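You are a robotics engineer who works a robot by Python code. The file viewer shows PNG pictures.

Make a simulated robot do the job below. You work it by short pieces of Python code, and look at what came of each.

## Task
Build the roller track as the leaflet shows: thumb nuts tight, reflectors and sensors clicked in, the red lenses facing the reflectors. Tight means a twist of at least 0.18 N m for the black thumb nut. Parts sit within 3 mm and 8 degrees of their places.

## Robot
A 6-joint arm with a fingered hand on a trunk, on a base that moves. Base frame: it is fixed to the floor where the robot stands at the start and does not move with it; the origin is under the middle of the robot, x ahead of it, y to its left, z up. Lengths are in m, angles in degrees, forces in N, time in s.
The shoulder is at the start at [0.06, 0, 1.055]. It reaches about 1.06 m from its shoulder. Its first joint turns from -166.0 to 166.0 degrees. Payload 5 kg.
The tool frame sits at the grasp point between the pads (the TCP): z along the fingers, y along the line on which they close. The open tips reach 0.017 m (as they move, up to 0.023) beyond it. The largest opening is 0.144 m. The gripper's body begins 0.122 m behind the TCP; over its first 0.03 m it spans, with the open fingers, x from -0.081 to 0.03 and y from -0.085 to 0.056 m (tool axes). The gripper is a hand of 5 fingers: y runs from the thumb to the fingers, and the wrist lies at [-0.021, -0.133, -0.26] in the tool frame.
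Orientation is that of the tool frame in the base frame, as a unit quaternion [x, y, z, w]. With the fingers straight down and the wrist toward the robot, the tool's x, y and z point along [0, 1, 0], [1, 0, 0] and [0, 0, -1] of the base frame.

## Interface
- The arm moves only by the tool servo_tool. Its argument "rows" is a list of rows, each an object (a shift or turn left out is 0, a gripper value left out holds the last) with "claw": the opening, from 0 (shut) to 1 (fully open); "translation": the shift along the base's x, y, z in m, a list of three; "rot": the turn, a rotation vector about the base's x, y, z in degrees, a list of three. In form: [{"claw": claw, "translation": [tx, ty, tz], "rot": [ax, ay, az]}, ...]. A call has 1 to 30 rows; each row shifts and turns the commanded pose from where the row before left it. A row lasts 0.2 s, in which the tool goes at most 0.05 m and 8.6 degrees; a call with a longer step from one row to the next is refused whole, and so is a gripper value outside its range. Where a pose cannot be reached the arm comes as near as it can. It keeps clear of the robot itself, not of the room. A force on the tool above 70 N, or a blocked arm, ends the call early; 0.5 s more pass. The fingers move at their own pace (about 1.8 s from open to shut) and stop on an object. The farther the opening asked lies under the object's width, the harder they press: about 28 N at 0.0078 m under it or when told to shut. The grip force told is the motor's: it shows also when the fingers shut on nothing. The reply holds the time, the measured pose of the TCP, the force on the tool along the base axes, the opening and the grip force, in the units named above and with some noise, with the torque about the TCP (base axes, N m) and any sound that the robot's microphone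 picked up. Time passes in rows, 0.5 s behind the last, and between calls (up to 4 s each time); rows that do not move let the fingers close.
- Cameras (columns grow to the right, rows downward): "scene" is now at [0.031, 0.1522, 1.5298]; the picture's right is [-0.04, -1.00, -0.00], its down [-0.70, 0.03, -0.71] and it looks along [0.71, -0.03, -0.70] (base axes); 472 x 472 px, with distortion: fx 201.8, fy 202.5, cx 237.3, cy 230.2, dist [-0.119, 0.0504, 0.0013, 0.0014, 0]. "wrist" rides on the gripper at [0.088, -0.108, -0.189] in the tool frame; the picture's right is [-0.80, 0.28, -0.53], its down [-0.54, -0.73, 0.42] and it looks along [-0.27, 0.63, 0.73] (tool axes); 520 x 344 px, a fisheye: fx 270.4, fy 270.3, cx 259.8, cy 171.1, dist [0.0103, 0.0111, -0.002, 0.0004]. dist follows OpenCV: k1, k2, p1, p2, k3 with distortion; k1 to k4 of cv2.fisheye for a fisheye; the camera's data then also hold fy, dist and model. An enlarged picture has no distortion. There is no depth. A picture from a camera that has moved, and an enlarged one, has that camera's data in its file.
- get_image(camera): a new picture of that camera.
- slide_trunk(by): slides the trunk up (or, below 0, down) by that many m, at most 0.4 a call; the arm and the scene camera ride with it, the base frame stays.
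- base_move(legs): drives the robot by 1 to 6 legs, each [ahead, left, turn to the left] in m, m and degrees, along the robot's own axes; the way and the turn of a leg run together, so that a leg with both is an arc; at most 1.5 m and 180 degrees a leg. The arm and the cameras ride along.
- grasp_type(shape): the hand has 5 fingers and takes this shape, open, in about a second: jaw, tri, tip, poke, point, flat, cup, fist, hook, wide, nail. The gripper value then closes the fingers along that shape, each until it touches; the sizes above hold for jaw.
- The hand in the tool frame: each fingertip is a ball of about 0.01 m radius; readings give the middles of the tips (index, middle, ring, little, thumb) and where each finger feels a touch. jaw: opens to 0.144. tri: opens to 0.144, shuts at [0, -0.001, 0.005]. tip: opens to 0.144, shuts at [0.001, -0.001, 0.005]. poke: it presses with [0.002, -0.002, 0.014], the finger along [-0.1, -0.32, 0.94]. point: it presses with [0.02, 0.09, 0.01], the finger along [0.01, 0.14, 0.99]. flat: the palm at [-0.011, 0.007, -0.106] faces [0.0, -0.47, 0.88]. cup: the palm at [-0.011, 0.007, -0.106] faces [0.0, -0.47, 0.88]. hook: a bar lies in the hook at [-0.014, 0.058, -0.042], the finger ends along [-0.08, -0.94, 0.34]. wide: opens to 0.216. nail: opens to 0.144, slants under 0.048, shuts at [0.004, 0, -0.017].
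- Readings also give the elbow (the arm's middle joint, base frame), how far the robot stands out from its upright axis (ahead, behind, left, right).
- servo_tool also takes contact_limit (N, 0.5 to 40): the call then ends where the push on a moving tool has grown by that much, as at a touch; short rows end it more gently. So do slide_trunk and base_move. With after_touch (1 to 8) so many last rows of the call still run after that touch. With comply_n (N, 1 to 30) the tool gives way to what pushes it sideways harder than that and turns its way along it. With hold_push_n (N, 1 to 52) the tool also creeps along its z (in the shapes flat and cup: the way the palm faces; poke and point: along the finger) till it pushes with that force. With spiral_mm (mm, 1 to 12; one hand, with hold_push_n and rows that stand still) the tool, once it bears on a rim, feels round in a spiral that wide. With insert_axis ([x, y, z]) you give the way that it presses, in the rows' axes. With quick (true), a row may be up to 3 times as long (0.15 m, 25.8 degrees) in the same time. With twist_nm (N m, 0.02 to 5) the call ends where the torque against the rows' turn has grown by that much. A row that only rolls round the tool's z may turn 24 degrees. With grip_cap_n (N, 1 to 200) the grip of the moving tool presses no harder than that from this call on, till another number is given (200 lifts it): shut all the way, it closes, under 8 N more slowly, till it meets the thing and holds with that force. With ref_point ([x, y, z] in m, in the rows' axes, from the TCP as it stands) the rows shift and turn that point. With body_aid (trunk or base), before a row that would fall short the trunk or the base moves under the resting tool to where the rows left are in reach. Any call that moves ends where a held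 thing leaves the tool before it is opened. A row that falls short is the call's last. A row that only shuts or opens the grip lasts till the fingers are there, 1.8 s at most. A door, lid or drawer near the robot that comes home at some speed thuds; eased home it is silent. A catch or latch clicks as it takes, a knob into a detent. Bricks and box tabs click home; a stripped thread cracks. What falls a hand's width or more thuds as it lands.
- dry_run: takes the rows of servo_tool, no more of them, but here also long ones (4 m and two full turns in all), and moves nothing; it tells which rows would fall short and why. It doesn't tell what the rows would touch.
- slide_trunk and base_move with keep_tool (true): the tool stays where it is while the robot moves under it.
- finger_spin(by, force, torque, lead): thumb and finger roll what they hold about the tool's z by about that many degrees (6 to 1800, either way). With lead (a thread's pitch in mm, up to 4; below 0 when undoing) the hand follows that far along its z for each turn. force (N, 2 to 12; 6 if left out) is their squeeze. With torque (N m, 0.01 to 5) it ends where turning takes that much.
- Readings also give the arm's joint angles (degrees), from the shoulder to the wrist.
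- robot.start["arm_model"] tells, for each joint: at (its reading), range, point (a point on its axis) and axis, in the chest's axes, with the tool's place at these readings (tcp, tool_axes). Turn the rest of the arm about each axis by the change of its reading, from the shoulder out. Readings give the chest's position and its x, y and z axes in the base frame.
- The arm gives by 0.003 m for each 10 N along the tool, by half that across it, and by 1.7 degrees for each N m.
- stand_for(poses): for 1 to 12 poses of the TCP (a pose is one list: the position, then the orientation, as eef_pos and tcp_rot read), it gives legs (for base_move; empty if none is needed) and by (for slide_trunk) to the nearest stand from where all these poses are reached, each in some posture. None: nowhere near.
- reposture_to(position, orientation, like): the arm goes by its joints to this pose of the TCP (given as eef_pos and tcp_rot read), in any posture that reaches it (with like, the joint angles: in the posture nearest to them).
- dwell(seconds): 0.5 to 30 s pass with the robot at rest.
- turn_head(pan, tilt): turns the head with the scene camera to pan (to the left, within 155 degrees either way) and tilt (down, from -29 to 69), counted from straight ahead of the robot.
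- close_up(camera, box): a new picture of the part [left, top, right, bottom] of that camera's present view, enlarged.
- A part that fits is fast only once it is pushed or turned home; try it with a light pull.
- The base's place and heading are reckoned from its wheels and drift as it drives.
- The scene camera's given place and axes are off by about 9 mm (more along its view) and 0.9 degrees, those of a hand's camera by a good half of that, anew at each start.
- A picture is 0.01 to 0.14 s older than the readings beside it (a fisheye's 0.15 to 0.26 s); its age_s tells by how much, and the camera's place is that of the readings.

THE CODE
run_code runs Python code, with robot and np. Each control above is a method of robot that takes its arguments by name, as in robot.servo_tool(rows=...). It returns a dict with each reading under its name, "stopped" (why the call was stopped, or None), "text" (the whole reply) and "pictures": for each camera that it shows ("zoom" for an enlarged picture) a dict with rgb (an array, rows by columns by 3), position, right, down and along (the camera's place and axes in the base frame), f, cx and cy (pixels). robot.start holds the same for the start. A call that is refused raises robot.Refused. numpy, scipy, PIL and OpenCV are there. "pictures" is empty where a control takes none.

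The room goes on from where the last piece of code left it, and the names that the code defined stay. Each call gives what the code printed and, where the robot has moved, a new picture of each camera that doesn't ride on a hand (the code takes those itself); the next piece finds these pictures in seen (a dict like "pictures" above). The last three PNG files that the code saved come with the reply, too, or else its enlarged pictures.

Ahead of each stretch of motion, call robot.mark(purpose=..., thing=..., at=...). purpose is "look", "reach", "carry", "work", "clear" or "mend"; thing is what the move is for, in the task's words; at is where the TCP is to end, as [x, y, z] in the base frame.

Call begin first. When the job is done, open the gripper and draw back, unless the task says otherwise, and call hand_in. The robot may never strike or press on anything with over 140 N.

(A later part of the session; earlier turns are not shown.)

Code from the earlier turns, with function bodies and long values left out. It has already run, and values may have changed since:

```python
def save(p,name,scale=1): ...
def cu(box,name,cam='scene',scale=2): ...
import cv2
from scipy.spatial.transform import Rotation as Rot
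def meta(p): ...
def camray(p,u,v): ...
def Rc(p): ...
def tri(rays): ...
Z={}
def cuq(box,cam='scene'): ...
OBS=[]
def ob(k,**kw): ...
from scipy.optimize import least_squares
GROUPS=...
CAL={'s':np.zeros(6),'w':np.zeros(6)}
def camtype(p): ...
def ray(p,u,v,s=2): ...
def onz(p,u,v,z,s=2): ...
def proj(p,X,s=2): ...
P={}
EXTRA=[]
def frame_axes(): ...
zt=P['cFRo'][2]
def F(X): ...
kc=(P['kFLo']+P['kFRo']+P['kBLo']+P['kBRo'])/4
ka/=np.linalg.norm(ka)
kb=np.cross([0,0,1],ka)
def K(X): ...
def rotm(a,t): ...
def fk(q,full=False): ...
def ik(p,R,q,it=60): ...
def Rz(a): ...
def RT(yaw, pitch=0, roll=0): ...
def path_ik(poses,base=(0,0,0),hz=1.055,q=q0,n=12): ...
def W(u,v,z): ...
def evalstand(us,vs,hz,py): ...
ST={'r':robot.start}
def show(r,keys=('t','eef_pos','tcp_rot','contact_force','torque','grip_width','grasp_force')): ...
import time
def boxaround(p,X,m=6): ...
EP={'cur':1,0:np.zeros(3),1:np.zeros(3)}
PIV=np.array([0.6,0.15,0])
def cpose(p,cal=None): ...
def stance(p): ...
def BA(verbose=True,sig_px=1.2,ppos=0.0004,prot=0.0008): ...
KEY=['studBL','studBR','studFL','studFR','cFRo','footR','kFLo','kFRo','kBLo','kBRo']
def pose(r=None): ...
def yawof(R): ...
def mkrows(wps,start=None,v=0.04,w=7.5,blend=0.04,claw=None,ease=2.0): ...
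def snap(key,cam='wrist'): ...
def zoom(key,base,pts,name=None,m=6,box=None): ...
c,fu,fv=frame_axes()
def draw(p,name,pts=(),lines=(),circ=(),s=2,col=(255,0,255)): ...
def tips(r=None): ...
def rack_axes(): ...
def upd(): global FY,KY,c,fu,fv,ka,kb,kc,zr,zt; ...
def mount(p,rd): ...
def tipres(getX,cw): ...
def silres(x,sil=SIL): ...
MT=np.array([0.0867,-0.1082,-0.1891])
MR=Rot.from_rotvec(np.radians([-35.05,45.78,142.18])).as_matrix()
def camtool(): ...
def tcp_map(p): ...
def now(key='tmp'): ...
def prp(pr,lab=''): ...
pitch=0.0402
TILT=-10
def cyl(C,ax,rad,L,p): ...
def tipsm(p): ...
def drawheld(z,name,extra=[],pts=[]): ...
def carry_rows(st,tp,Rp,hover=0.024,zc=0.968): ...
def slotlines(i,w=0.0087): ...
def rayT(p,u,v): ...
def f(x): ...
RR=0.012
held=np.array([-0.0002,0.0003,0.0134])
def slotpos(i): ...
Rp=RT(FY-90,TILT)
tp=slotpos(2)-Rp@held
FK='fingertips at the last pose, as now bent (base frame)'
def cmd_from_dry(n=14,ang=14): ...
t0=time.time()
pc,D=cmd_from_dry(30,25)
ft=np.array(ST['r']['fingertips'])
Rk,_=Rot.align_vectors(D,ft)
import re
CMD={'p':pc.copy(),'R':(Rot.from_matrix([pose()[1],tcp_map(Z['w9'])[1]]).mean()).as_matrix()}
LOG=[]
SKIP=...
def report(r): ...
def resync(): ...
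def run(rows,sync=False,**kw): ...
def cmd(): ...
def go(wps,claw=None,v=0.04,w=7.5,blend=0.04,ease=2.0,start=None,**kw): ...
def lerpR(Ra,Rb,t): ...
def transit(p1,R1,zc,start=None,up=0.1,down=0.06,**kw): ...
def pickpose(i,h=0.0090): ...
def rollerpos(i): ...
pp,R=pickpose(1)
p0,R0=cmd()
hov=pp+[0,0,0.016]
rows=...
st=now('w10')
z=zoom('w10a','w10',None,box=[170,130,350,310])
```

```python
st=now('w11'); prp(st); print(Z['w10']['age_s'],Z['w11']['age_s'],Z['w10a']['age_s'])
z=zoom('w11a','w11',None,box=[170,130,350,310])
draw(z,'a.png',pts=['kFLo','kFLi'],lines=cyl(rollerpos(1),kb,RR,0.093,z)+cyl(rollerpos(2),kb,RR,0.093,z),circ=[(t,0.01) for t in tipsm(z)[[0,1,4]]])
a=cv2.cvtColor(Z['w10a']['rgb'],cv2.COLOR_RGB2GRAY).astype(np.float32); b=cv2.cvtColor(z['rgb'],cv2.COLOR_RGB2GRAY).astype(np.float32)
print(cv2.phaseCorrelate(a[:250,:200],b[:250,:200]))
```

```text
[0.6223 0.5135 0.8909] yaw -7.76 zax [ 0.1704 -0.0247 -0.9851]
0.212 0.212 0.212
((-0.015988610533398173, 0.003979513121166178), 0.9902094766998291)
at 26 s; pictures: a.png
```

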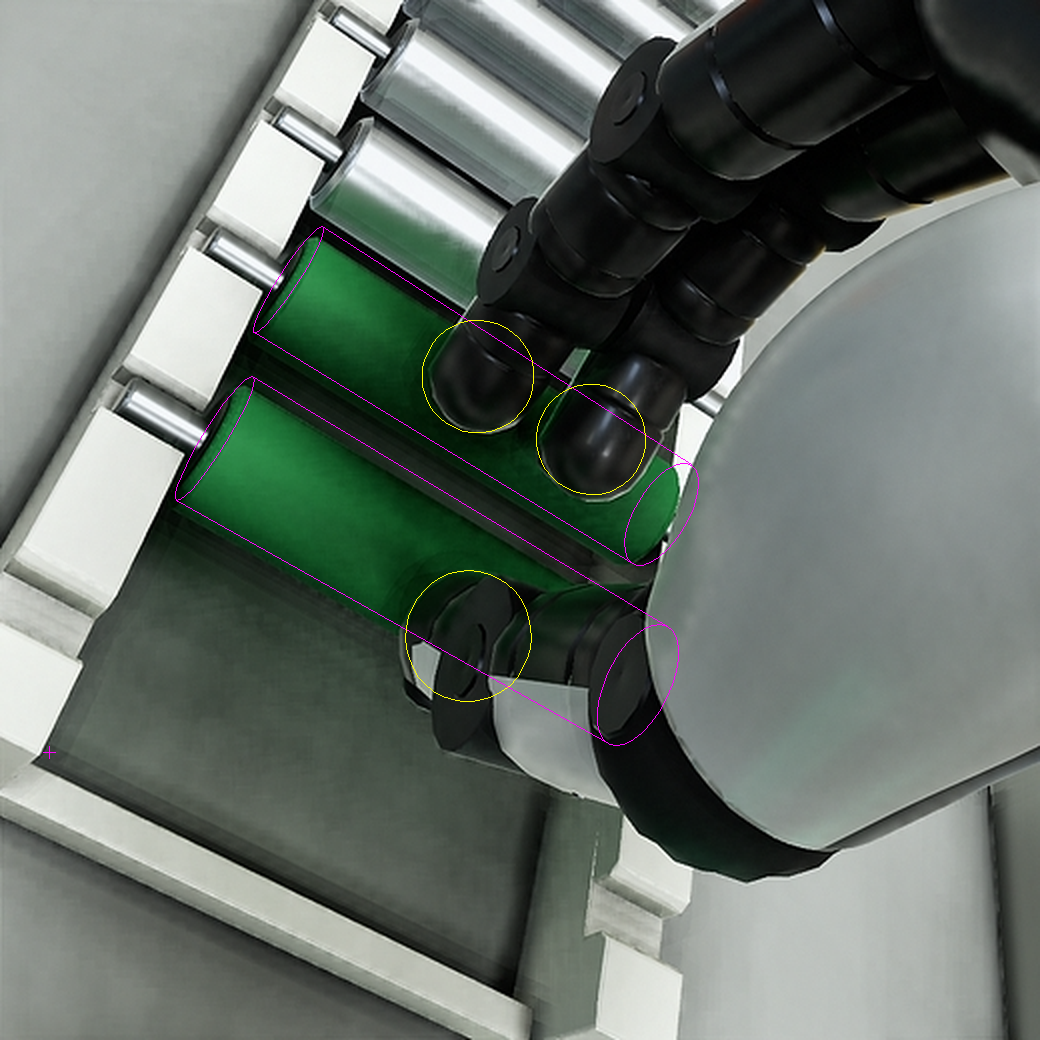

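```python
report(robot.dwell(seconds=0.5))
st=now('w12'); prp(st)
z=zoom('w12a','w12',None,box=[170,130,350,310])
b2=cv2.cvtColor(z['rgb'],cv2.COLOR_RGB2GRAY).astype(np.float32); print(cv2.phaseCorrelate(a[:250,:200],b2[:250,:200]))
def setpose(p,pr):
    # replace the picture's given pose by the one that follows from a tool pose
    q=dict(p); R=pr[1]@MR; q['position']=pr[0]+pr[1]@MT; q['right'],q['down'],q['along']=R.T; q.pop('adj',None); return q
draw(z,'a.png',pts=['kFLo','kFLi'],lines=cyl(rollerpos(1),kb,RR,0.093,z)+cyl(rollerpos(2),kb,RR,0.093,z))
q=setpose(z,cmd()); draw(q,'b.png',pts=['kFLo','kFLi'],lines=cyl(rollerpos(1),kb,RR,0.093,q)+cyl(rollerpos(2),kb,RR,0.093,q))
```

```text
t 26.3 p [0.6204 0.5144 0.891 ] yaw -7.8 err [0.6 0.1 0.4] [0.06 0.4  0.25] F [0.1, 0.2, -0.5] T [0.01, 0.0, 0.0] w 0.0233 g 0.1 ['mean force: [-0.14, -0.47, -0.06]']
 [0.6222 0.5133 0.8912] yaw -7.83 zax [ 0.1704 -0.0228 -0.9851]
((3.8664746031546997, -1.094281606442408), 0.9222828411865235)
at 26 s; pictures: scene, a.png, b.png
```

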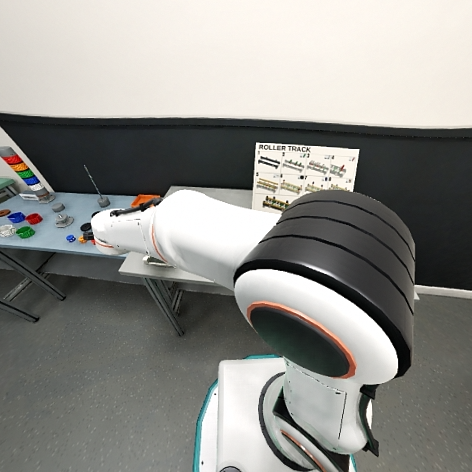

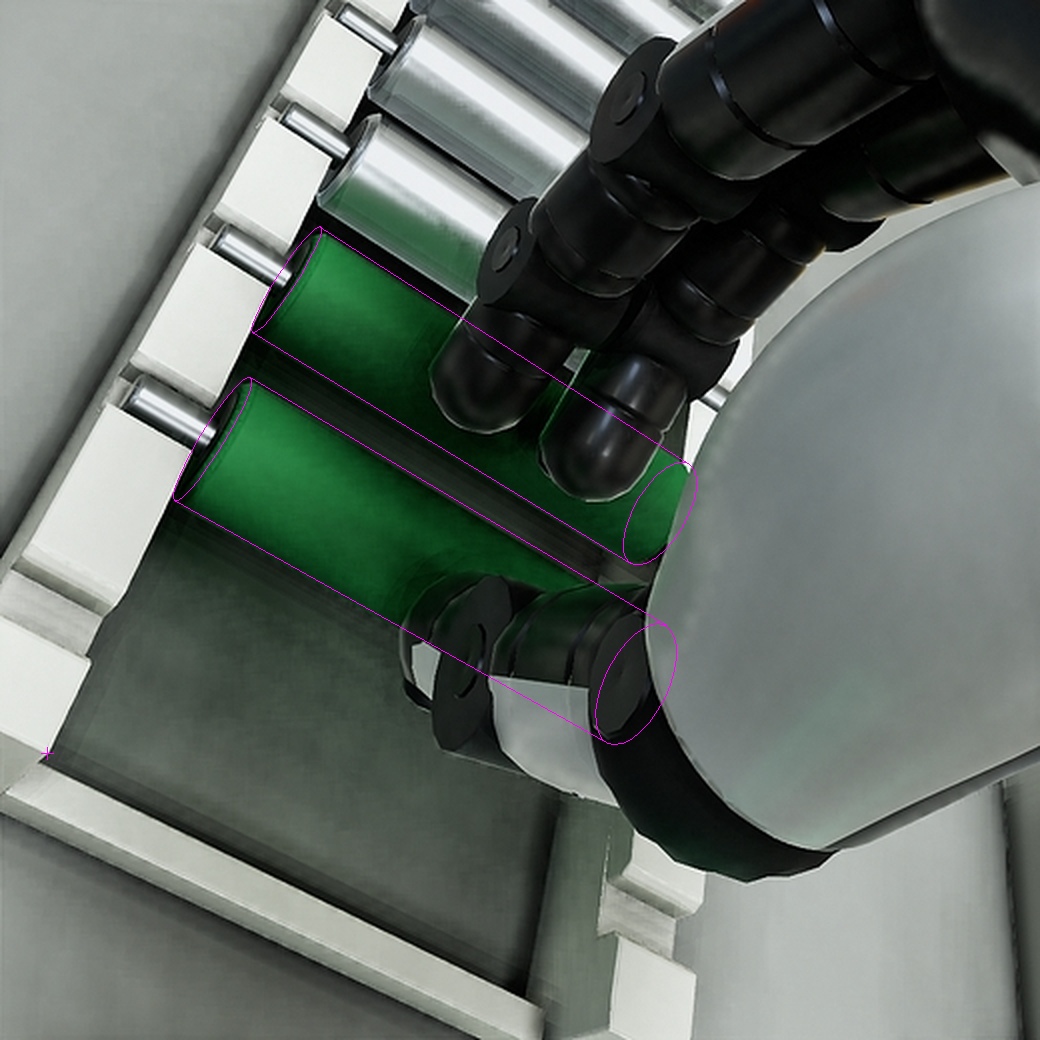

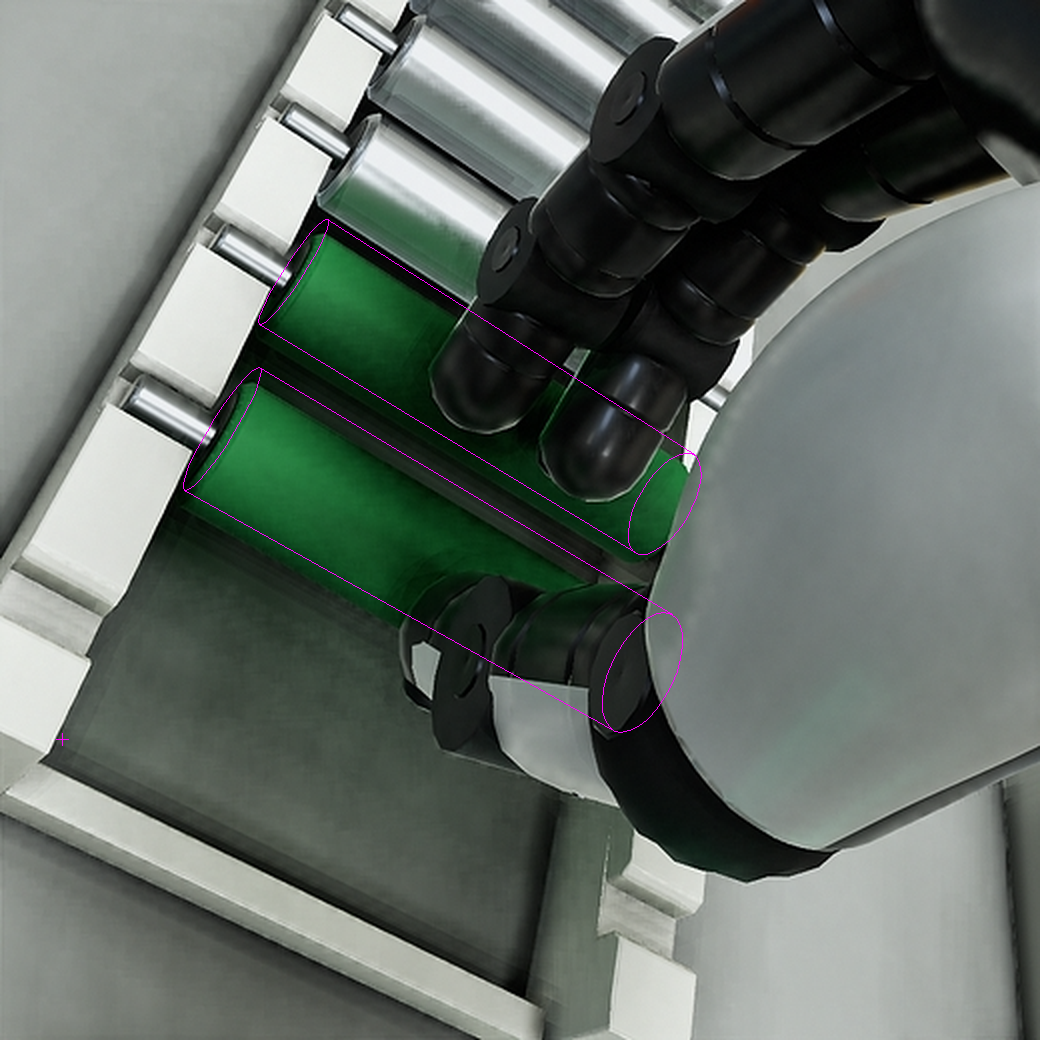

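```python
STILL=[{'translation':[0,0,0]}]
def pick_roller(i,key):
    pp,R=pickpose(i); st=now()
    r=go([(pp+[0,0,0.008],R),(pp+[0,0,-0.0005],R)],start=st,v=0.005,blend=0.003,ease=0.5,contact_limit=3)
    st=now(); print('  tips',[np.round(K(t)-K(rollerpos(i)),1) for t in tipsm(Z['tmp'])[[0,1,4]]], 'tcp err',np.round(K(st[0])-K(pp),1))
    r=run([{'claw':0.0},{'claw':0.0}],grip_cap_n=10)
    st=now(key); h=st[1].T@(rollerpos(i)-st[0]); print('  in tool',h,st[1].T@kb)
    return st,h
st,h=pick_roller(1,'w13')
z=zoom('w13a','w13',None,box=[170,130,350,310]); held=np.array([h[0],0.0003,h[2]+0.001]); drawheld(z,'a.png')
```

```text
t 27.8 p [0.6178 0.514  0.8745] yaw -8.3 err [ 0.4 -1.4  1. ] [ 0.06  0.42 -0.  ] F [1.1, -0.5, 1.3] T [0.0, -0.03, 0.03] w 0.0239 g 0.0 ['touch: [[0.0124, 0.0145, 0.0091], [-0.0123, 0.0181, 0.0078], -, -, -]']
  tips [array([19.5, 12.9,  8.2]), array([ 18.5, -13.2,   8. ]), array([-26.4,   0. ,   2.8])] tcp err [-1.7 -0.6 -0. ]
t 29.6 p [0.6175 0.5141 0.8744] yaw -8.2 err [ 0.1 -1.3  0.9] [0.04 0.25 0.07] F [-0.6, 0.5, 1.5] T [-0.02, -0.03, 0.01] w 0.0185 g 10.1 ['mean force: [0.49, 0.52, 1.31]', 'touch: [[0.0122, 0.0142, 0.0077], [-0.0119, 0.0146, 0.0077], -, -, [-0.0001, -0.0091, 0.0074]]']
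  in tool [0.0007 0.0027 0.0106] [ 1.     -0.0046 -0.0015]
at 30 s; pictures: scene, a.png
```

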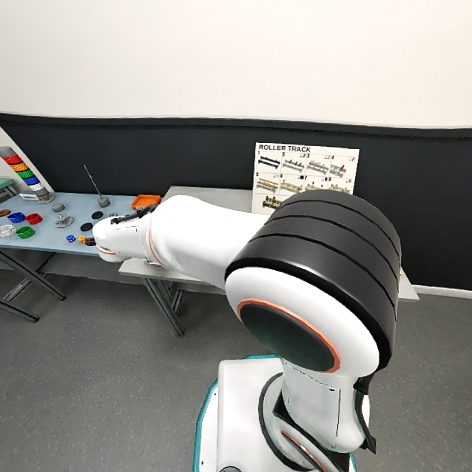

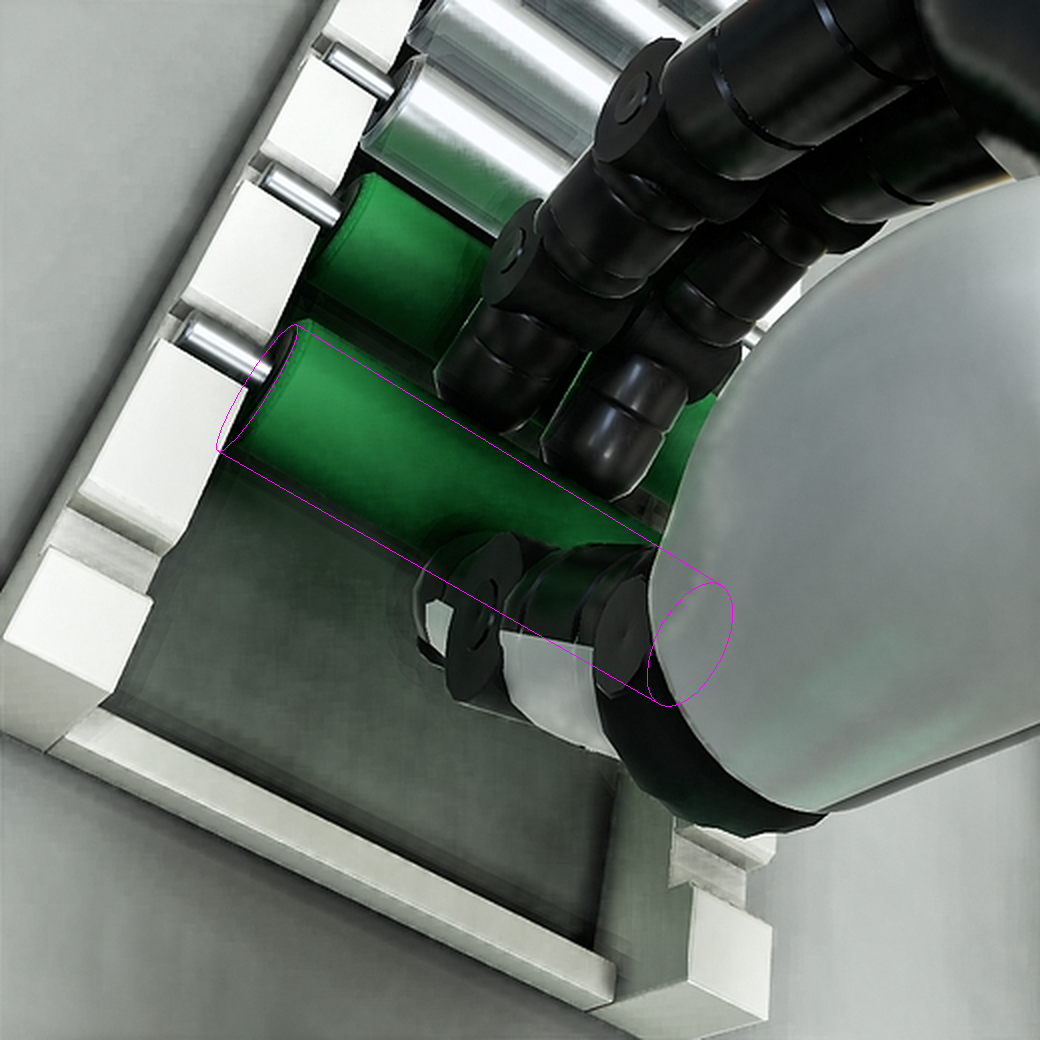

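```python
def touches(r=None):
    t=(r or ST['r'])['text']; m=re.search(r'touch: (.*)',t)
    return eval(m.group(1).replace('-,','None,').replace('-]','None]')) if m else [None]*5
def held_y():
    T=touches(); f=[t[1] for t in T[:2] if t]; return (np.mean(f)+T[4][1])/2
BF=np.array([0.0006,-0.0003,0.0012]); BK=np.array([0.0006,-0.0012,0.0012])
def carry_roller(slot,h,tilt=TILT,key='h'):
    global held
    Rp=RT(FY-90,tilt); tp=slotpos(slot)-Rp@h
    robot.mark(purpose='carry',thing=THING,at=[float(x) for x in tp])
    p0,R0=cmd(); hov=tp+[0,0,0.022]-BF; d=(hov-p0)*[1,1,0]; zc=0.966
    a=p0+0.12*d; a[2]=zc; b=hov-0.08*d; b[2]=zc
    rows=mkrows([(p0+[0,0,0.03],R0),(a,lerpR(R0,Rp,0.12)),(b,Rp),(hov+[0,0,0.012],Rp),(hov,Rp)],start=cmd(),blend=[0.015,0.04,0.04,0.01],ease=3)
    r=run(rows+STILL)
    st=now(key); prp(st,' cam'); print('  cam-cmd',np.round((st[0]-CMD['p'])*1000,1),'held y',held_y())
    return Rp
THING='green roller'
Rp=carry_roller(5,np.array([h[0],0.0015,0.0125]),key='w14')
held=np.array([h[0],held_y(),0.0125])
z=zoom('w14a','w14',None,box=[150,130,330,310]); drawheld(z,'a.png',slotlines(5),pts=['sockBL','sockFL','sockBR'])
```

```text
t 33.6 p [0.5859 0.0949 0.9282] yaw -97.8 err [-1.4 -1.9 -0.5] [0.35 0.1  0.27] F [0.1, -0.4, -0.2] T [0.01, 0.0, -0.01] w 0.0195 g 9.8 ['touch: [[0.012, 0.0128, 0.0068], [-0.0119, 0.0134, 0.0077], -, -, [-0.0002, -0.0081, 0.0067]]']
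 cam [0.5855 0.0951 0.928 ] yaw -98.06 zax [-0.0232 -0.1671 -0.9857]
  cam-cmd [-1.8 -1.7 -0.7] held y 0.0025000000000000005
at 34 s; pictures: scene, a.png
```

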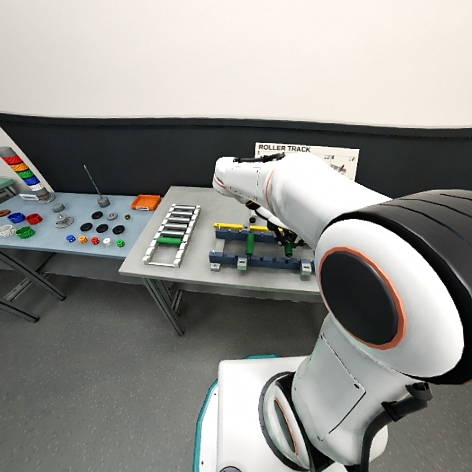

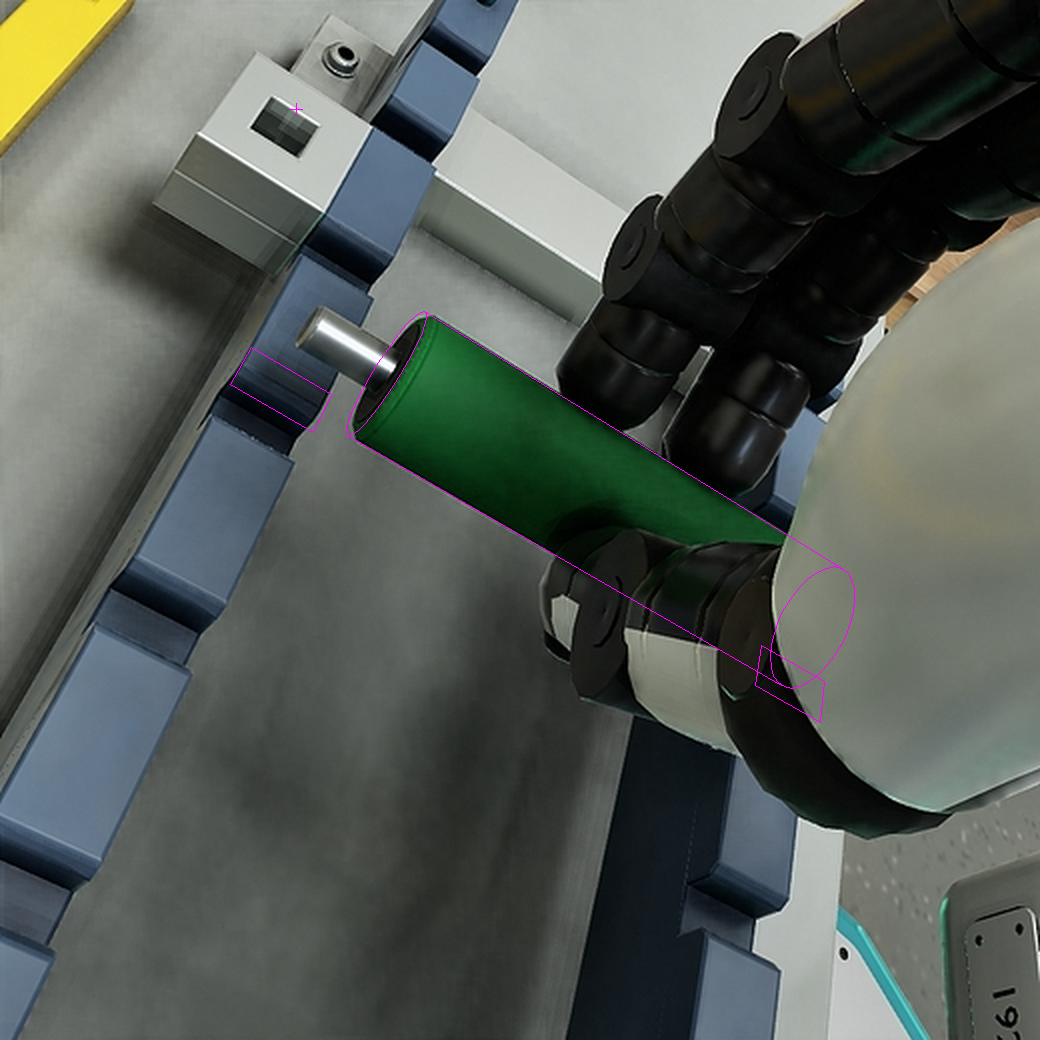

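```python
snap('s14','scene'); print(meta(Z['s14'])['position'],meta(Z['s14'])['along'],Z['w14']['rd']['chest position'],Z['w14']['rd']['chest axes'],Z['w14']['rd']['robot x, y, heading'],Z['w14']['rd']['joint angles'])
z=zoom('s14a','s14',['studFL','studBL','sockFR','sockBR','studFR'],m=4); p_,R_=tcp_map(Z['w14'])
draw(z,'a.png',pts=['studFL','studBL','sockFL','sockBL','sockFR','cFLo','cBLo','screwFL','studFR'],lines=cyl(p_+R_@held,R_[:,0],RR,0.093,z)+slotlines(5))
draw(Z['w14'],'b.png',pts=list(P.keys()))
z=zoom('w14b','w14',None,box=[130,30,330,200]); draw(z,'c.png',pts=list(P.keys()))
```

```text
[0.1362 0.2874 1.4194] [ 0.7099 -0.0244 -0.7039] [0.105, 0.1356, 0.945] [[1.0, 0.0034, -0.0007], [-0.0034, 1.0, -0.0006], [0.0007, 0.0006, 1.0]] [0.1077, 0.1348, 0.1] [-17.7, 2.5, 0.0, 111.8, -76.4, 110.1, 89.3]
at 34 s; pictures: a.png, b.png, c.png
```

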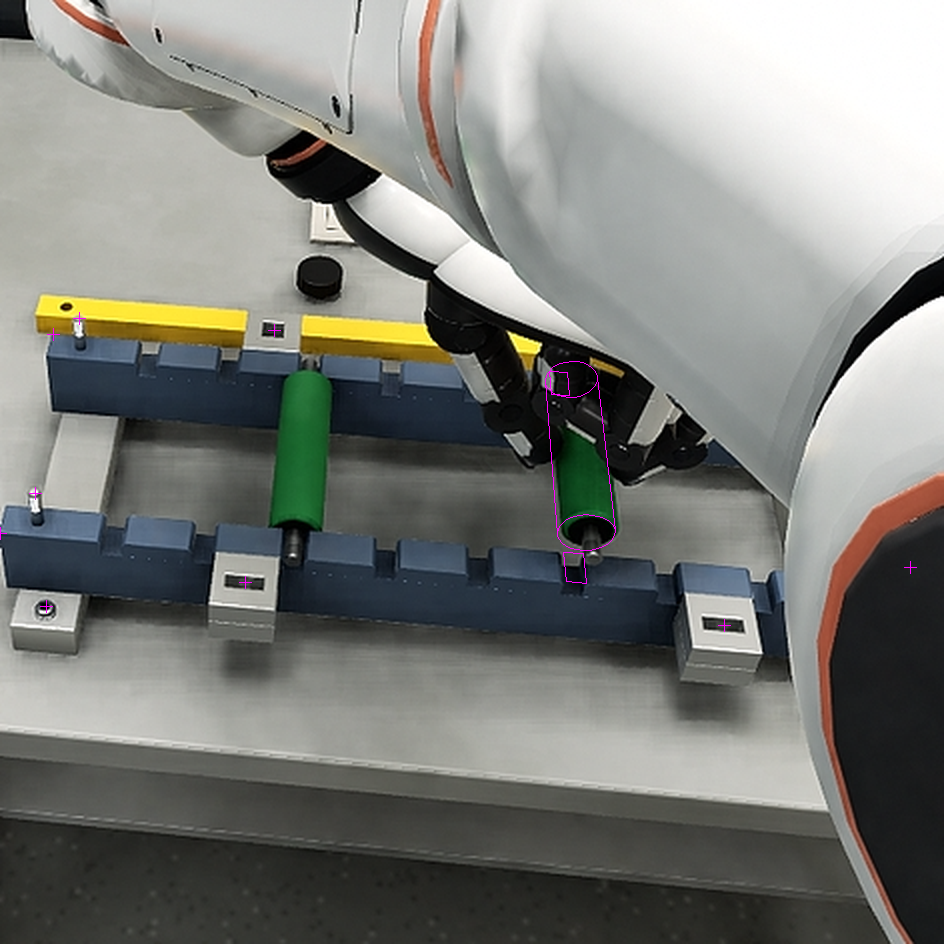

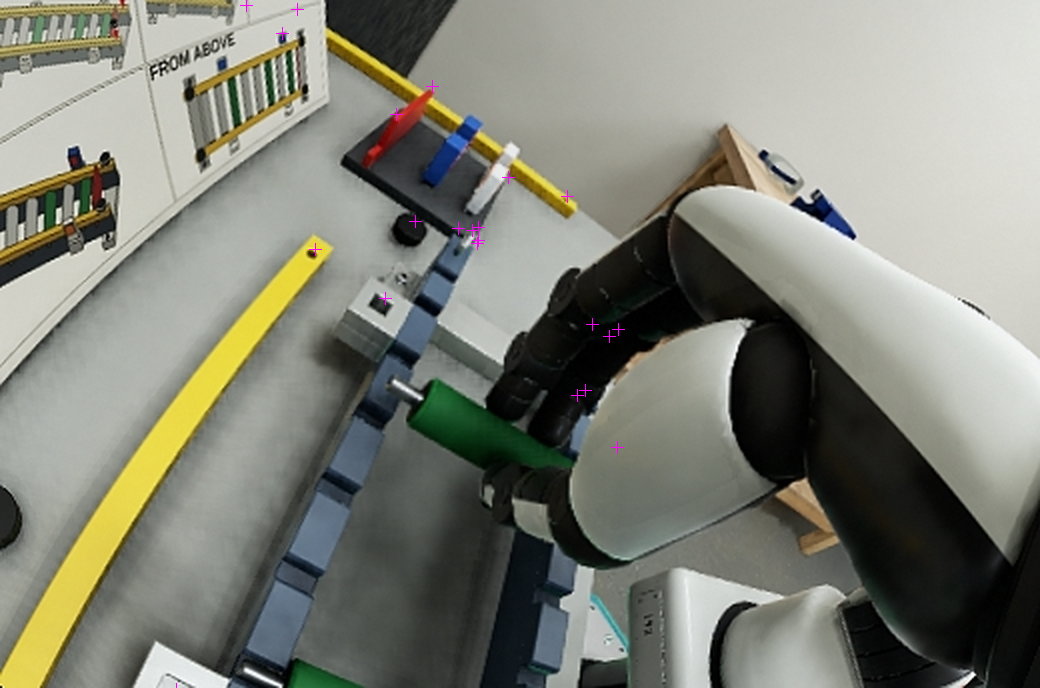

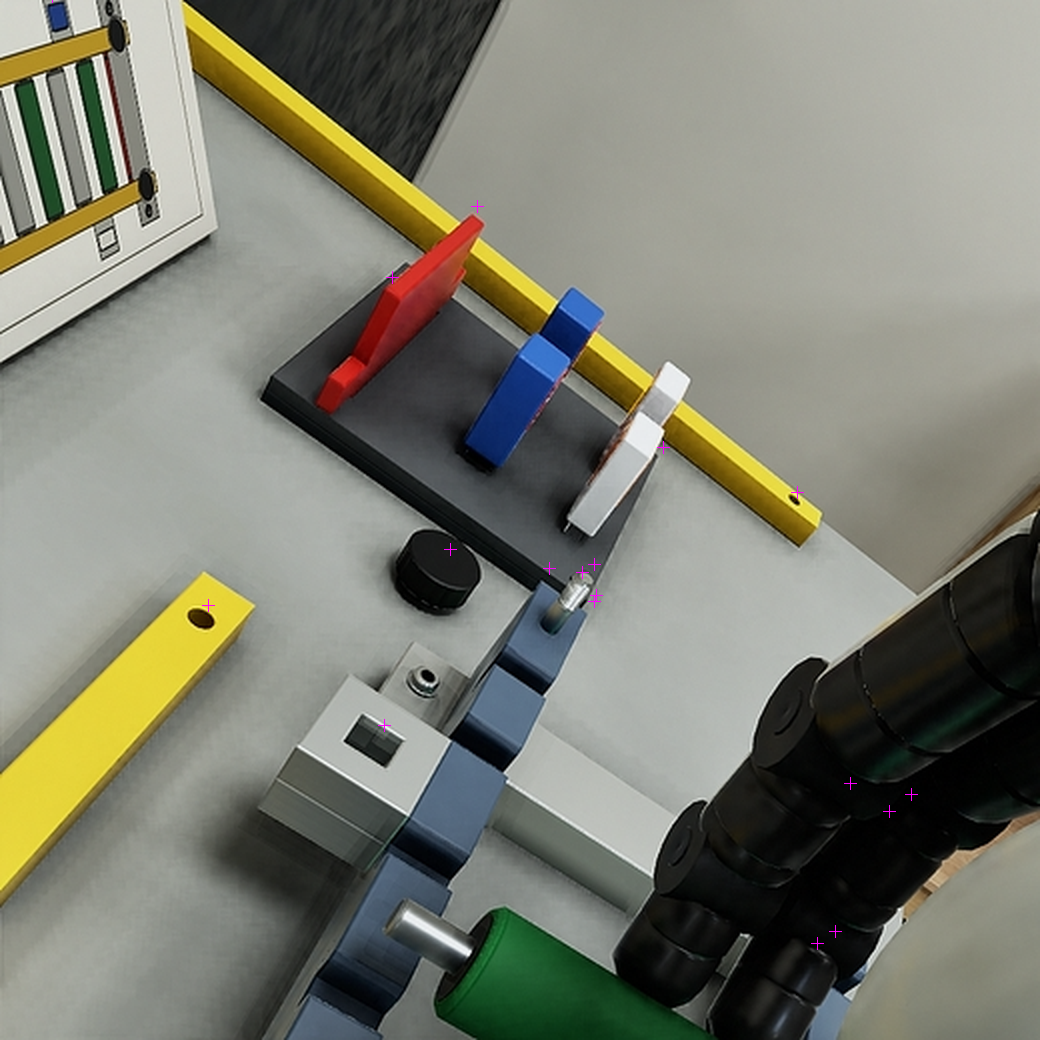

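```python
report(robot.dwell(seconds=0.5)); st=now('w15'); prp(st)
z=zoom('w15b','w15',None,box=[130,30,330,200]); draw(z,'a.png',pts=list(P.keys()))
z=zoom('w15c','w15',None,box=[30,220,190,344]); draw(z,'b.png',pts=list(P.keys()))
def shift(k1,k2,sl=np.s_[:,:]):
    a=cv2.cvtColor(Z[k1]['rgb'],cv2.COLOR_RGB2GRAY).astype(np.float32)[sl]; b=cv2.cvtColor(Z[k2]['rgb'],cv2.COLOR_RGB2GRAY).astype(np.float32)[sl]; return cv2.phaseCorrelate(a,b)
print(shift('w14b','w15b',np.s_[100:420,50:300]))
```

```text
t 34.1 p [0.5857 0.0949 0.9284] yaw -97.8 err [-1.6 -1.9 -0.3] [0.12 0.11 0.27] F [-0.2, 0.8, -0.1] T [-0.01, 0.01, 0.02] w 0.0189 g 10.1 ['mean force: [0.03, -0.22, -1.13]', 'touch: [[0.0132, 0.0136, 0.0075], [-0.0125, 0.013, 0.0085], -, -, [0.0, -0.0094, 0.0068]]']
 [0.5854 0.095  0.9282] yaw -98.05 zax [-0.0226 -0.1684 -0.9855]
((1.1785501948534147, -1.2570190521199152), 0.8613122296333313)
at 34 s; pictures: scene, a.png, b.png
```

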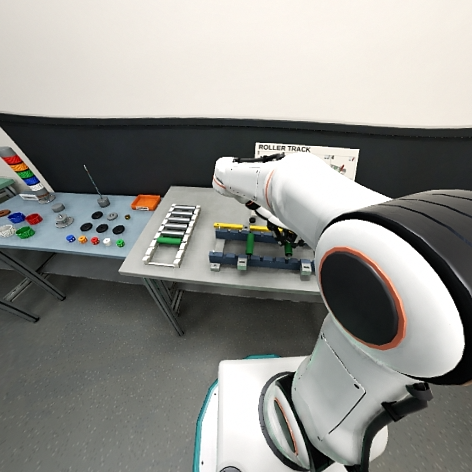

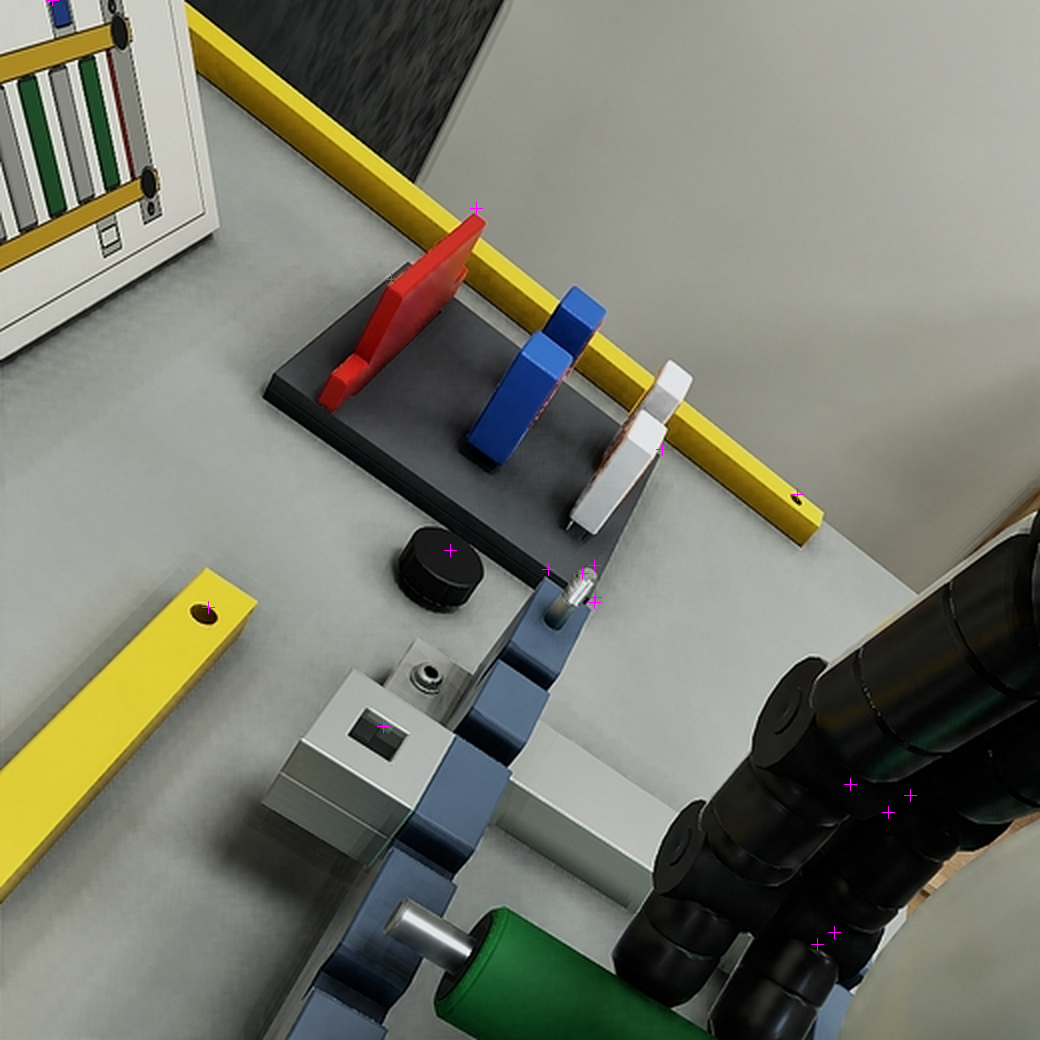

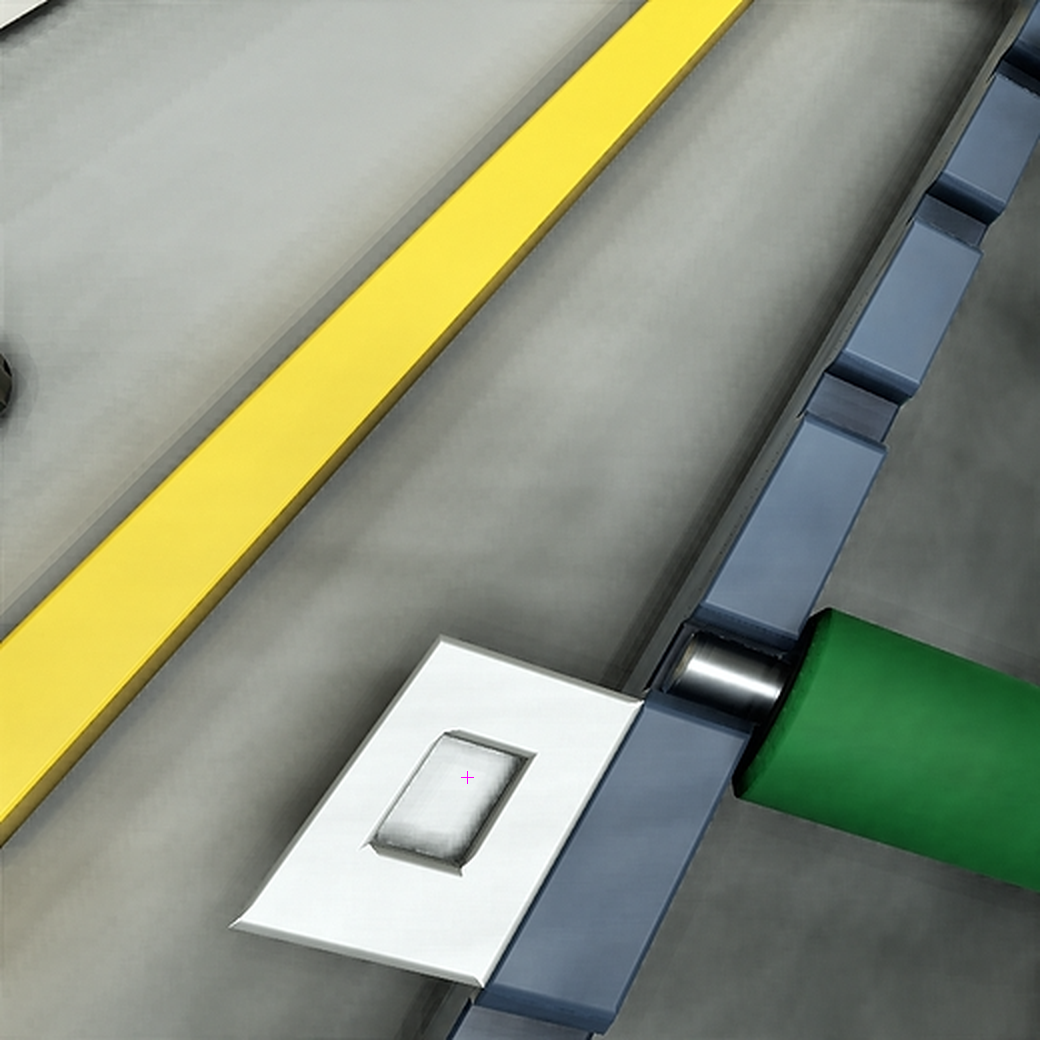

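```python
ob('w15b',r1holeR=(204,614),sockBR=(379,734),studBR=(589,574),r2holeN=(797,499),nutA=(445,555))
ob('w15c',sockBL=(454,801))
ob('w13a',kFLo=(4,637),kFLi=(110,694),kFRi=(689,981),kFRo=(767,1020))
ob('w12a',kFLi=(47,755))
import inspect
SETTLED={'w0a','w12a','w13a','w15b'}
src_sig=lambda k: None
def stsig(s):
    if s[0]=='s': return 0.0006,0.0008
    if any(stance(Z[k])==s for k in SETTLED): return 0.0004,0.0007
    return 0.002,0.003
def BA(verbose=True,sig_px=1.2):
    names=sorted(set(o[0] for o in OBS)); gi={n:g for g,l in GROUPS.items() for n in l}
    names=[n for n in names if n in gi or len(set(stance(Z[o[1]]) for o in OBS if o[0]==n))>1]
    obs=[o for o in OBS if o[0] in names]
    sts=sorted(set(stance(Z[o[1]]) for o in obs)); si={s:i for i,s in enumerate(sts)}
    sg=np.array([stsig(s) for s in sts]); ppos=sg[:,:1]; prot=sg[:,1:]
    ni={n:i for i,n in enumerate(names)}
    X0=[]
    for n in names:
        if n in P: X0.append(P[n]); continue
        oo=[o for o in obs if o[0]==n]
        if len(set(stance(Z[o[1]]) for o in oo))>1: X0.append(tri([ray(Z[o[1]],o[2],o[3]) for o in oo])[0])
        else: X0.append(onz(Z[oo[0][1]],oo[0][2],oo[0][3],0.86))
    ns=len(sts); ne=EP['cur']
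    rep={stance(Z[o[1]]):Z[o[1]] for o in obs}
    x0=np.r_[CAL['s'],CAL['w'],np.ravel([rep[s].get('adj',np.zeros(6)) for s in sts]),np.ravel([EP[i] for i in range(ne)]),np.ravel(X0)]
    oi=np.array([ni[o[0]] for o in obs]); os_=np.array([si[stance(Z[o[1]])] for o in obs])
    xy=np.array([camray(Z[o[1]],(o[2]+.5)/2-.5,(o[3]+.5)/2-.5) for o in obs]); 
    dn=xy/np.linalg.norm(xy,axis=1)[:,None]
    ff=np.array([min(Z[o[1]]['f'],1700)*2 for o in obs])
    R0=np.array([Rc(rep[s]) for s in sts]); O0=np.array([rep[s]['position'] for s in sts]); isw=np.array([s[0]=='w' for s in sts]); ep=np.array([rep[s].get('ep',ne) for s in sts])
    i1=12+6*ns; i2=i1+3*ne
    GI=[[ni[n] for n in l if n in ni] for l in GROUPS.values()]
    def f(x,split=False):
        c=np.where(isw[:,None],x[6:12],x[:6]); a=x[12:i1].reshape(-1,6); E=np.r_[x[i1:i2],0,0,0].reshape(-1,3); X=x[i2:].reshape(-1,3)
        O=O0+np.einsum('nij,nj->ni',R0,c[:,3:])+a[:,3:]
        R=Rot.from_rotvec(a[:,:3]).as_matrix()@R0@Rot.from_rotvec(c[:,:3]).as_matrix()
        Q=Rot.from_rotvec(np.outer(E[ep,2],[0,0,1])).as_matrix(); O=np.einsum('nij,nj->ni',Q,O-PIV)+PIV+np.c_[E[ep,:2],np.zeros(ns)]; R=Q@R
        Xc=np.einsum('ni,nij->nj',X[oi]-O[os_],R[os_])
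        e=(Xc[:,:2]/Xc[:,2:]-xy[:,:2])*ff[:,None]/sig_px*dn[:,2:]
        if split: return e*sig_px
        res=[e.ravel(),x[:3]/0.010,x[3:6]/np.array([.007,.007,.010]),x[6:9]/0.006,x[9:12]/np.array([.003,.003,.005]),(a[:,:3]/prot).ravel(),(a[:,3:]/ppos).ravel(),(np.diff(E,axis=0)/np.array([.005,.005,.008])).ravel()]
        for g in GI:
            if len(g)>1: res.append((X[g,2]-X[g,2].mean())/0.0002)
        for fn in EXTRA: res.append(np.atleast_1d(fn(lambda n:X[ni[n]],x[6:12])))
        return np.concatenate(res)
    s=least_squares(f,x0,loss='soft_l1',f_scale=2.0,x_scale=0.001,max_nfev=30)
    x=s.x; CAL['s']=x[:6].copy(); CAL['w']=x[6:12].copy()
    for n in names: P[n]=x[i2:].reshape(-1,3)[ni[n]].copy()
    for i in range(ne): EP[i]=x[i1+3*i:i1+3*i+3].copy()
    A=x[12:i1].reshape(-1,6)
    for k,p in Z.items():
        if stance(p) in si: p['adj']=A[si[stance(p)]].copy()
    C=np.linalg.pinv(s.jac.T@s.jac); sd=np.sqrt(np.diag(C))
    e=f(x,True)
    print('rms px',np.sqrt((e**2).mean()),'EP',[EP[i]*[1000,1000,57.3] for i in range(ne)])
    for k in 'sw': print(k,np.degrees(CAL[k][:3]),CAL[k][3:]*1000)
    print('sd w',np.degrees(sd[6:9]),sd[9:12]*1000)
    for o,ee in zip(obs,e):
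        if np.linalg.norm(ee)>3.5: print('  big',o,ee)
    if verbose:
        for n in names:
            if verbose is True or n in verbose: print(n,P[n],np.round(sd[i2:].reshape(-1,3)[ni[n]]*1000,1))
        for s_,a,g in zip(sts,A,sg): print('adj',[k for k,p in Z.items() if stance(p)==s_][0],np.round(np.degrees(a[:3]),3),np.round(a[3:]*1000,2),'*' if g[0]<0.0005 else '')
BA(KEY); upd(); print(tipres(None,CAL['w'])*0.7)
for n in ['studBL','studFR','sockBL','sockFR','cFRo','cFRi','footR']: print(n,F(P[n]))
```

```text
rms px 0.8105294950078494 EP [array([-2.335 ,  0.7172,  0.2924])]
s [ 0.6379 -0.0311 -0.0828] [13.8886 -1.6349 13.8973]
w [-0.1762 -0.0221  0.4635] [-1.8328  0.4003 -0.0391]
sd w [0.0728 0.0672 0.0728] [0.4521 0.4409 0.8523]
  big ('nutA', 'w0a', 992, 577) [ 2.8066 -2.4464]
  big ('nutB', 's2L', 766, 97) [1.0368 3.4834]
cFRo [ 0.5044 -0.045   0.9003] [0.6 0.6 0.8]
footR [ 0.4852 -0.0383  0.8417] [0.6 0.6 0.9]
kBLo [0.8893 0.5425 0.8665] [0.9 0.9 0.9]
kBRo [0.8717 0.4135 0.8663] [0.8 0.8 0.9]
kFLo [0.5721 0.587  0.8665] [0.7 0.5 0.9]
kFRo [0.5539 0.4582 0.8665] [0.6 0.5 0.9]
studBL [0.6772 0.3189 0.9203] [0.5 0.6 0.8]
studBR [ 0.6256 -0.0463  0.9202] [0.6 0.7 0.8]
studFL [0.566  0.3346 0.9205] [0.4 0.5 0.8]
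studFR [ 0.5145 -0.0304  0.9201] [0.5 0.6 0.8]
adj s0R [ 0.012 -0.002  0.028] [0.09 0.1  0.47] 
adj s1 [-0.011  0.001 -0.019] [-0.    0.17 -0.03] 
adj s2 [ 0.008 -0.005 -0.007] [-0.05 -0.24 -0.34] 
adj s3 [-0.009  0.002 -0.   ] [-0.   -0.11 -0.09] 
adj w0a [ 0.015 -0.01  -0.013] [-0.05 -0.04  0.05] *
adj w1 [-0.186  0.07   0.046] [ 2.51  4.2  -0.37] 
adj w7 [-0.111  0.018  0.096] [-0.64 -1.08 -1.04] 
adj w5 [ 0.009 -0.004 -0.038] [-0.29 -0.28  0.54] 
adj w3 [0.078 0.038 0.042] [ 1.21  0.02 -0.05] 
adj w13 [ 0.014 -0.002 -0.001] [ 0.1   0.18 -0.17] *
adj w12 [-0.005  0.004 -0.003] [-0.12 -0.15 -0.01] *
adj w2 [-0.173  0.1   -0.01 ] [-0.2   0.61 -0.34] 
adj w15 [-0.012  0.004  0.01 ] [-0.02 -0.11  0.24] *
adj w8 [ 0.127 -0.035 -0.048] [-0.29  1.85 -1.21] 
frame [0.5958 0.1442 0.9203] -8.03547840029528 0.9003454250563847 rack [0.7217 0.5003 0.8665] -7.993876966663711
[ 0.5759  0.0586  0.6048 -0.5695 -0.5572  0.405  -0.6867  0.3336]
studBL [-184.3558   56.155    19.9211]
studFR [184.203  -56.1233  19.7965]
sockBL [-90.1972  79.0327   0.3169]
sockFR [109.9611 -79.2278   0.2043]
cFRo [200.0958 -64.0619   0.    ]
cFRi [200.3989 -48.3344   0.0175]
footR [196.1914 -84.0563 -58.6951]
at 34 s; pictures: none, as the robot has not moved
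```

```python
pitch=0.040
def slotpos(i): return np.array([c[0],c[1],zt-0.0047])+fu*(-0.1501+0.04003*i)
def rollerpos(i): return kc+ka*0.04005*(i-3.5)+np.array([0,0,-0.002])
def seat_roller(slot,Rp,key,depth=-0.002,pre=True):
    tp=slotpos(slot)-Rp@held
    if pre: r=go([(tp+[0,0,0.0115]-BF,Rp)],v=0.005,ease=0.5)
    st=now(); print('  roller',np.round(F(st[0]+st[1]@held)-F(slotpos(slot)),1),'yaw %.2f'%(yawof(st[1])-FY+90),'cam-cmd',np.round((st[0]-CMD['p'])*1000,1))
    Rq=st[1]; tp=slotpos(slot)-Rq@held
    r=go([(tp+[0,0,0.009],Rq),(tp+[0,0,depth],Rq)],start=st,v=0.004,blend=0.002,ease=0.5,contact_limit=4)
    st=now(key); e=F(st[0]+st[1]@held)-F(slotpos(slot)); print('  roller',np.round(e,1))
    z=zoom(key+'a',key,None,box=[150,130,330,310]); drawheld(z,'a.png',slotlines(slot))
    snap('s'+key,'scene'); zoom('s'+key+'a','s'+key,[slotpos(slot)-0.07*fv,slotpos(slot)+0.07*fv],'b.png',m=10)
    return e
held=np.array([0.0005,0.0022,0.0125])
seat_roller(5,Rp,'w16')
```

```text
t 35.1 p [0.5899 0.0979 0.9177] yaw -97.8 err [ 1.5 -1.4 -0.2] [0.12 0.11 0.27] F [0.2, 0.1, -0.3] T [-0.02, 0.0, -0.01] w 0.0189 g 10.4 ['touch: [[0.0125, 0.0136, 0.0075], [-0.0128, 0.0137, 0.0077], -, -, [-0.0003, -0.0088, 0.0069]]']
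  roller [ 1.6 -0.4 11.2] yaw 0.05 cam-cmd [ 0.  -1.8  0.9]
t 37.0 p [0.5881 0.0998 0.9068] yaw -97.8 err [-0.9 -1.   0. ] [ 0.11 -0.    0.28] F [0.0, -2.7, -0.3] T [-0.01, 0.0, 0.03] w 0.0189 g 10.5 ['touch: [[0.0128, 0.0147, 0.0087], [-0.0119, 0.013, 0.0087], -, -, [0.0002, -0.008, 0.0067]]', "stopped in row 5: the force on the tool changed by as much as was asked; the commanded pose now lies on the row's line, as far along as the tool got"]
  roller [ 0.3 -0.5 -0. ]
at 37 s; pictures: scene, a.png, b.png
```

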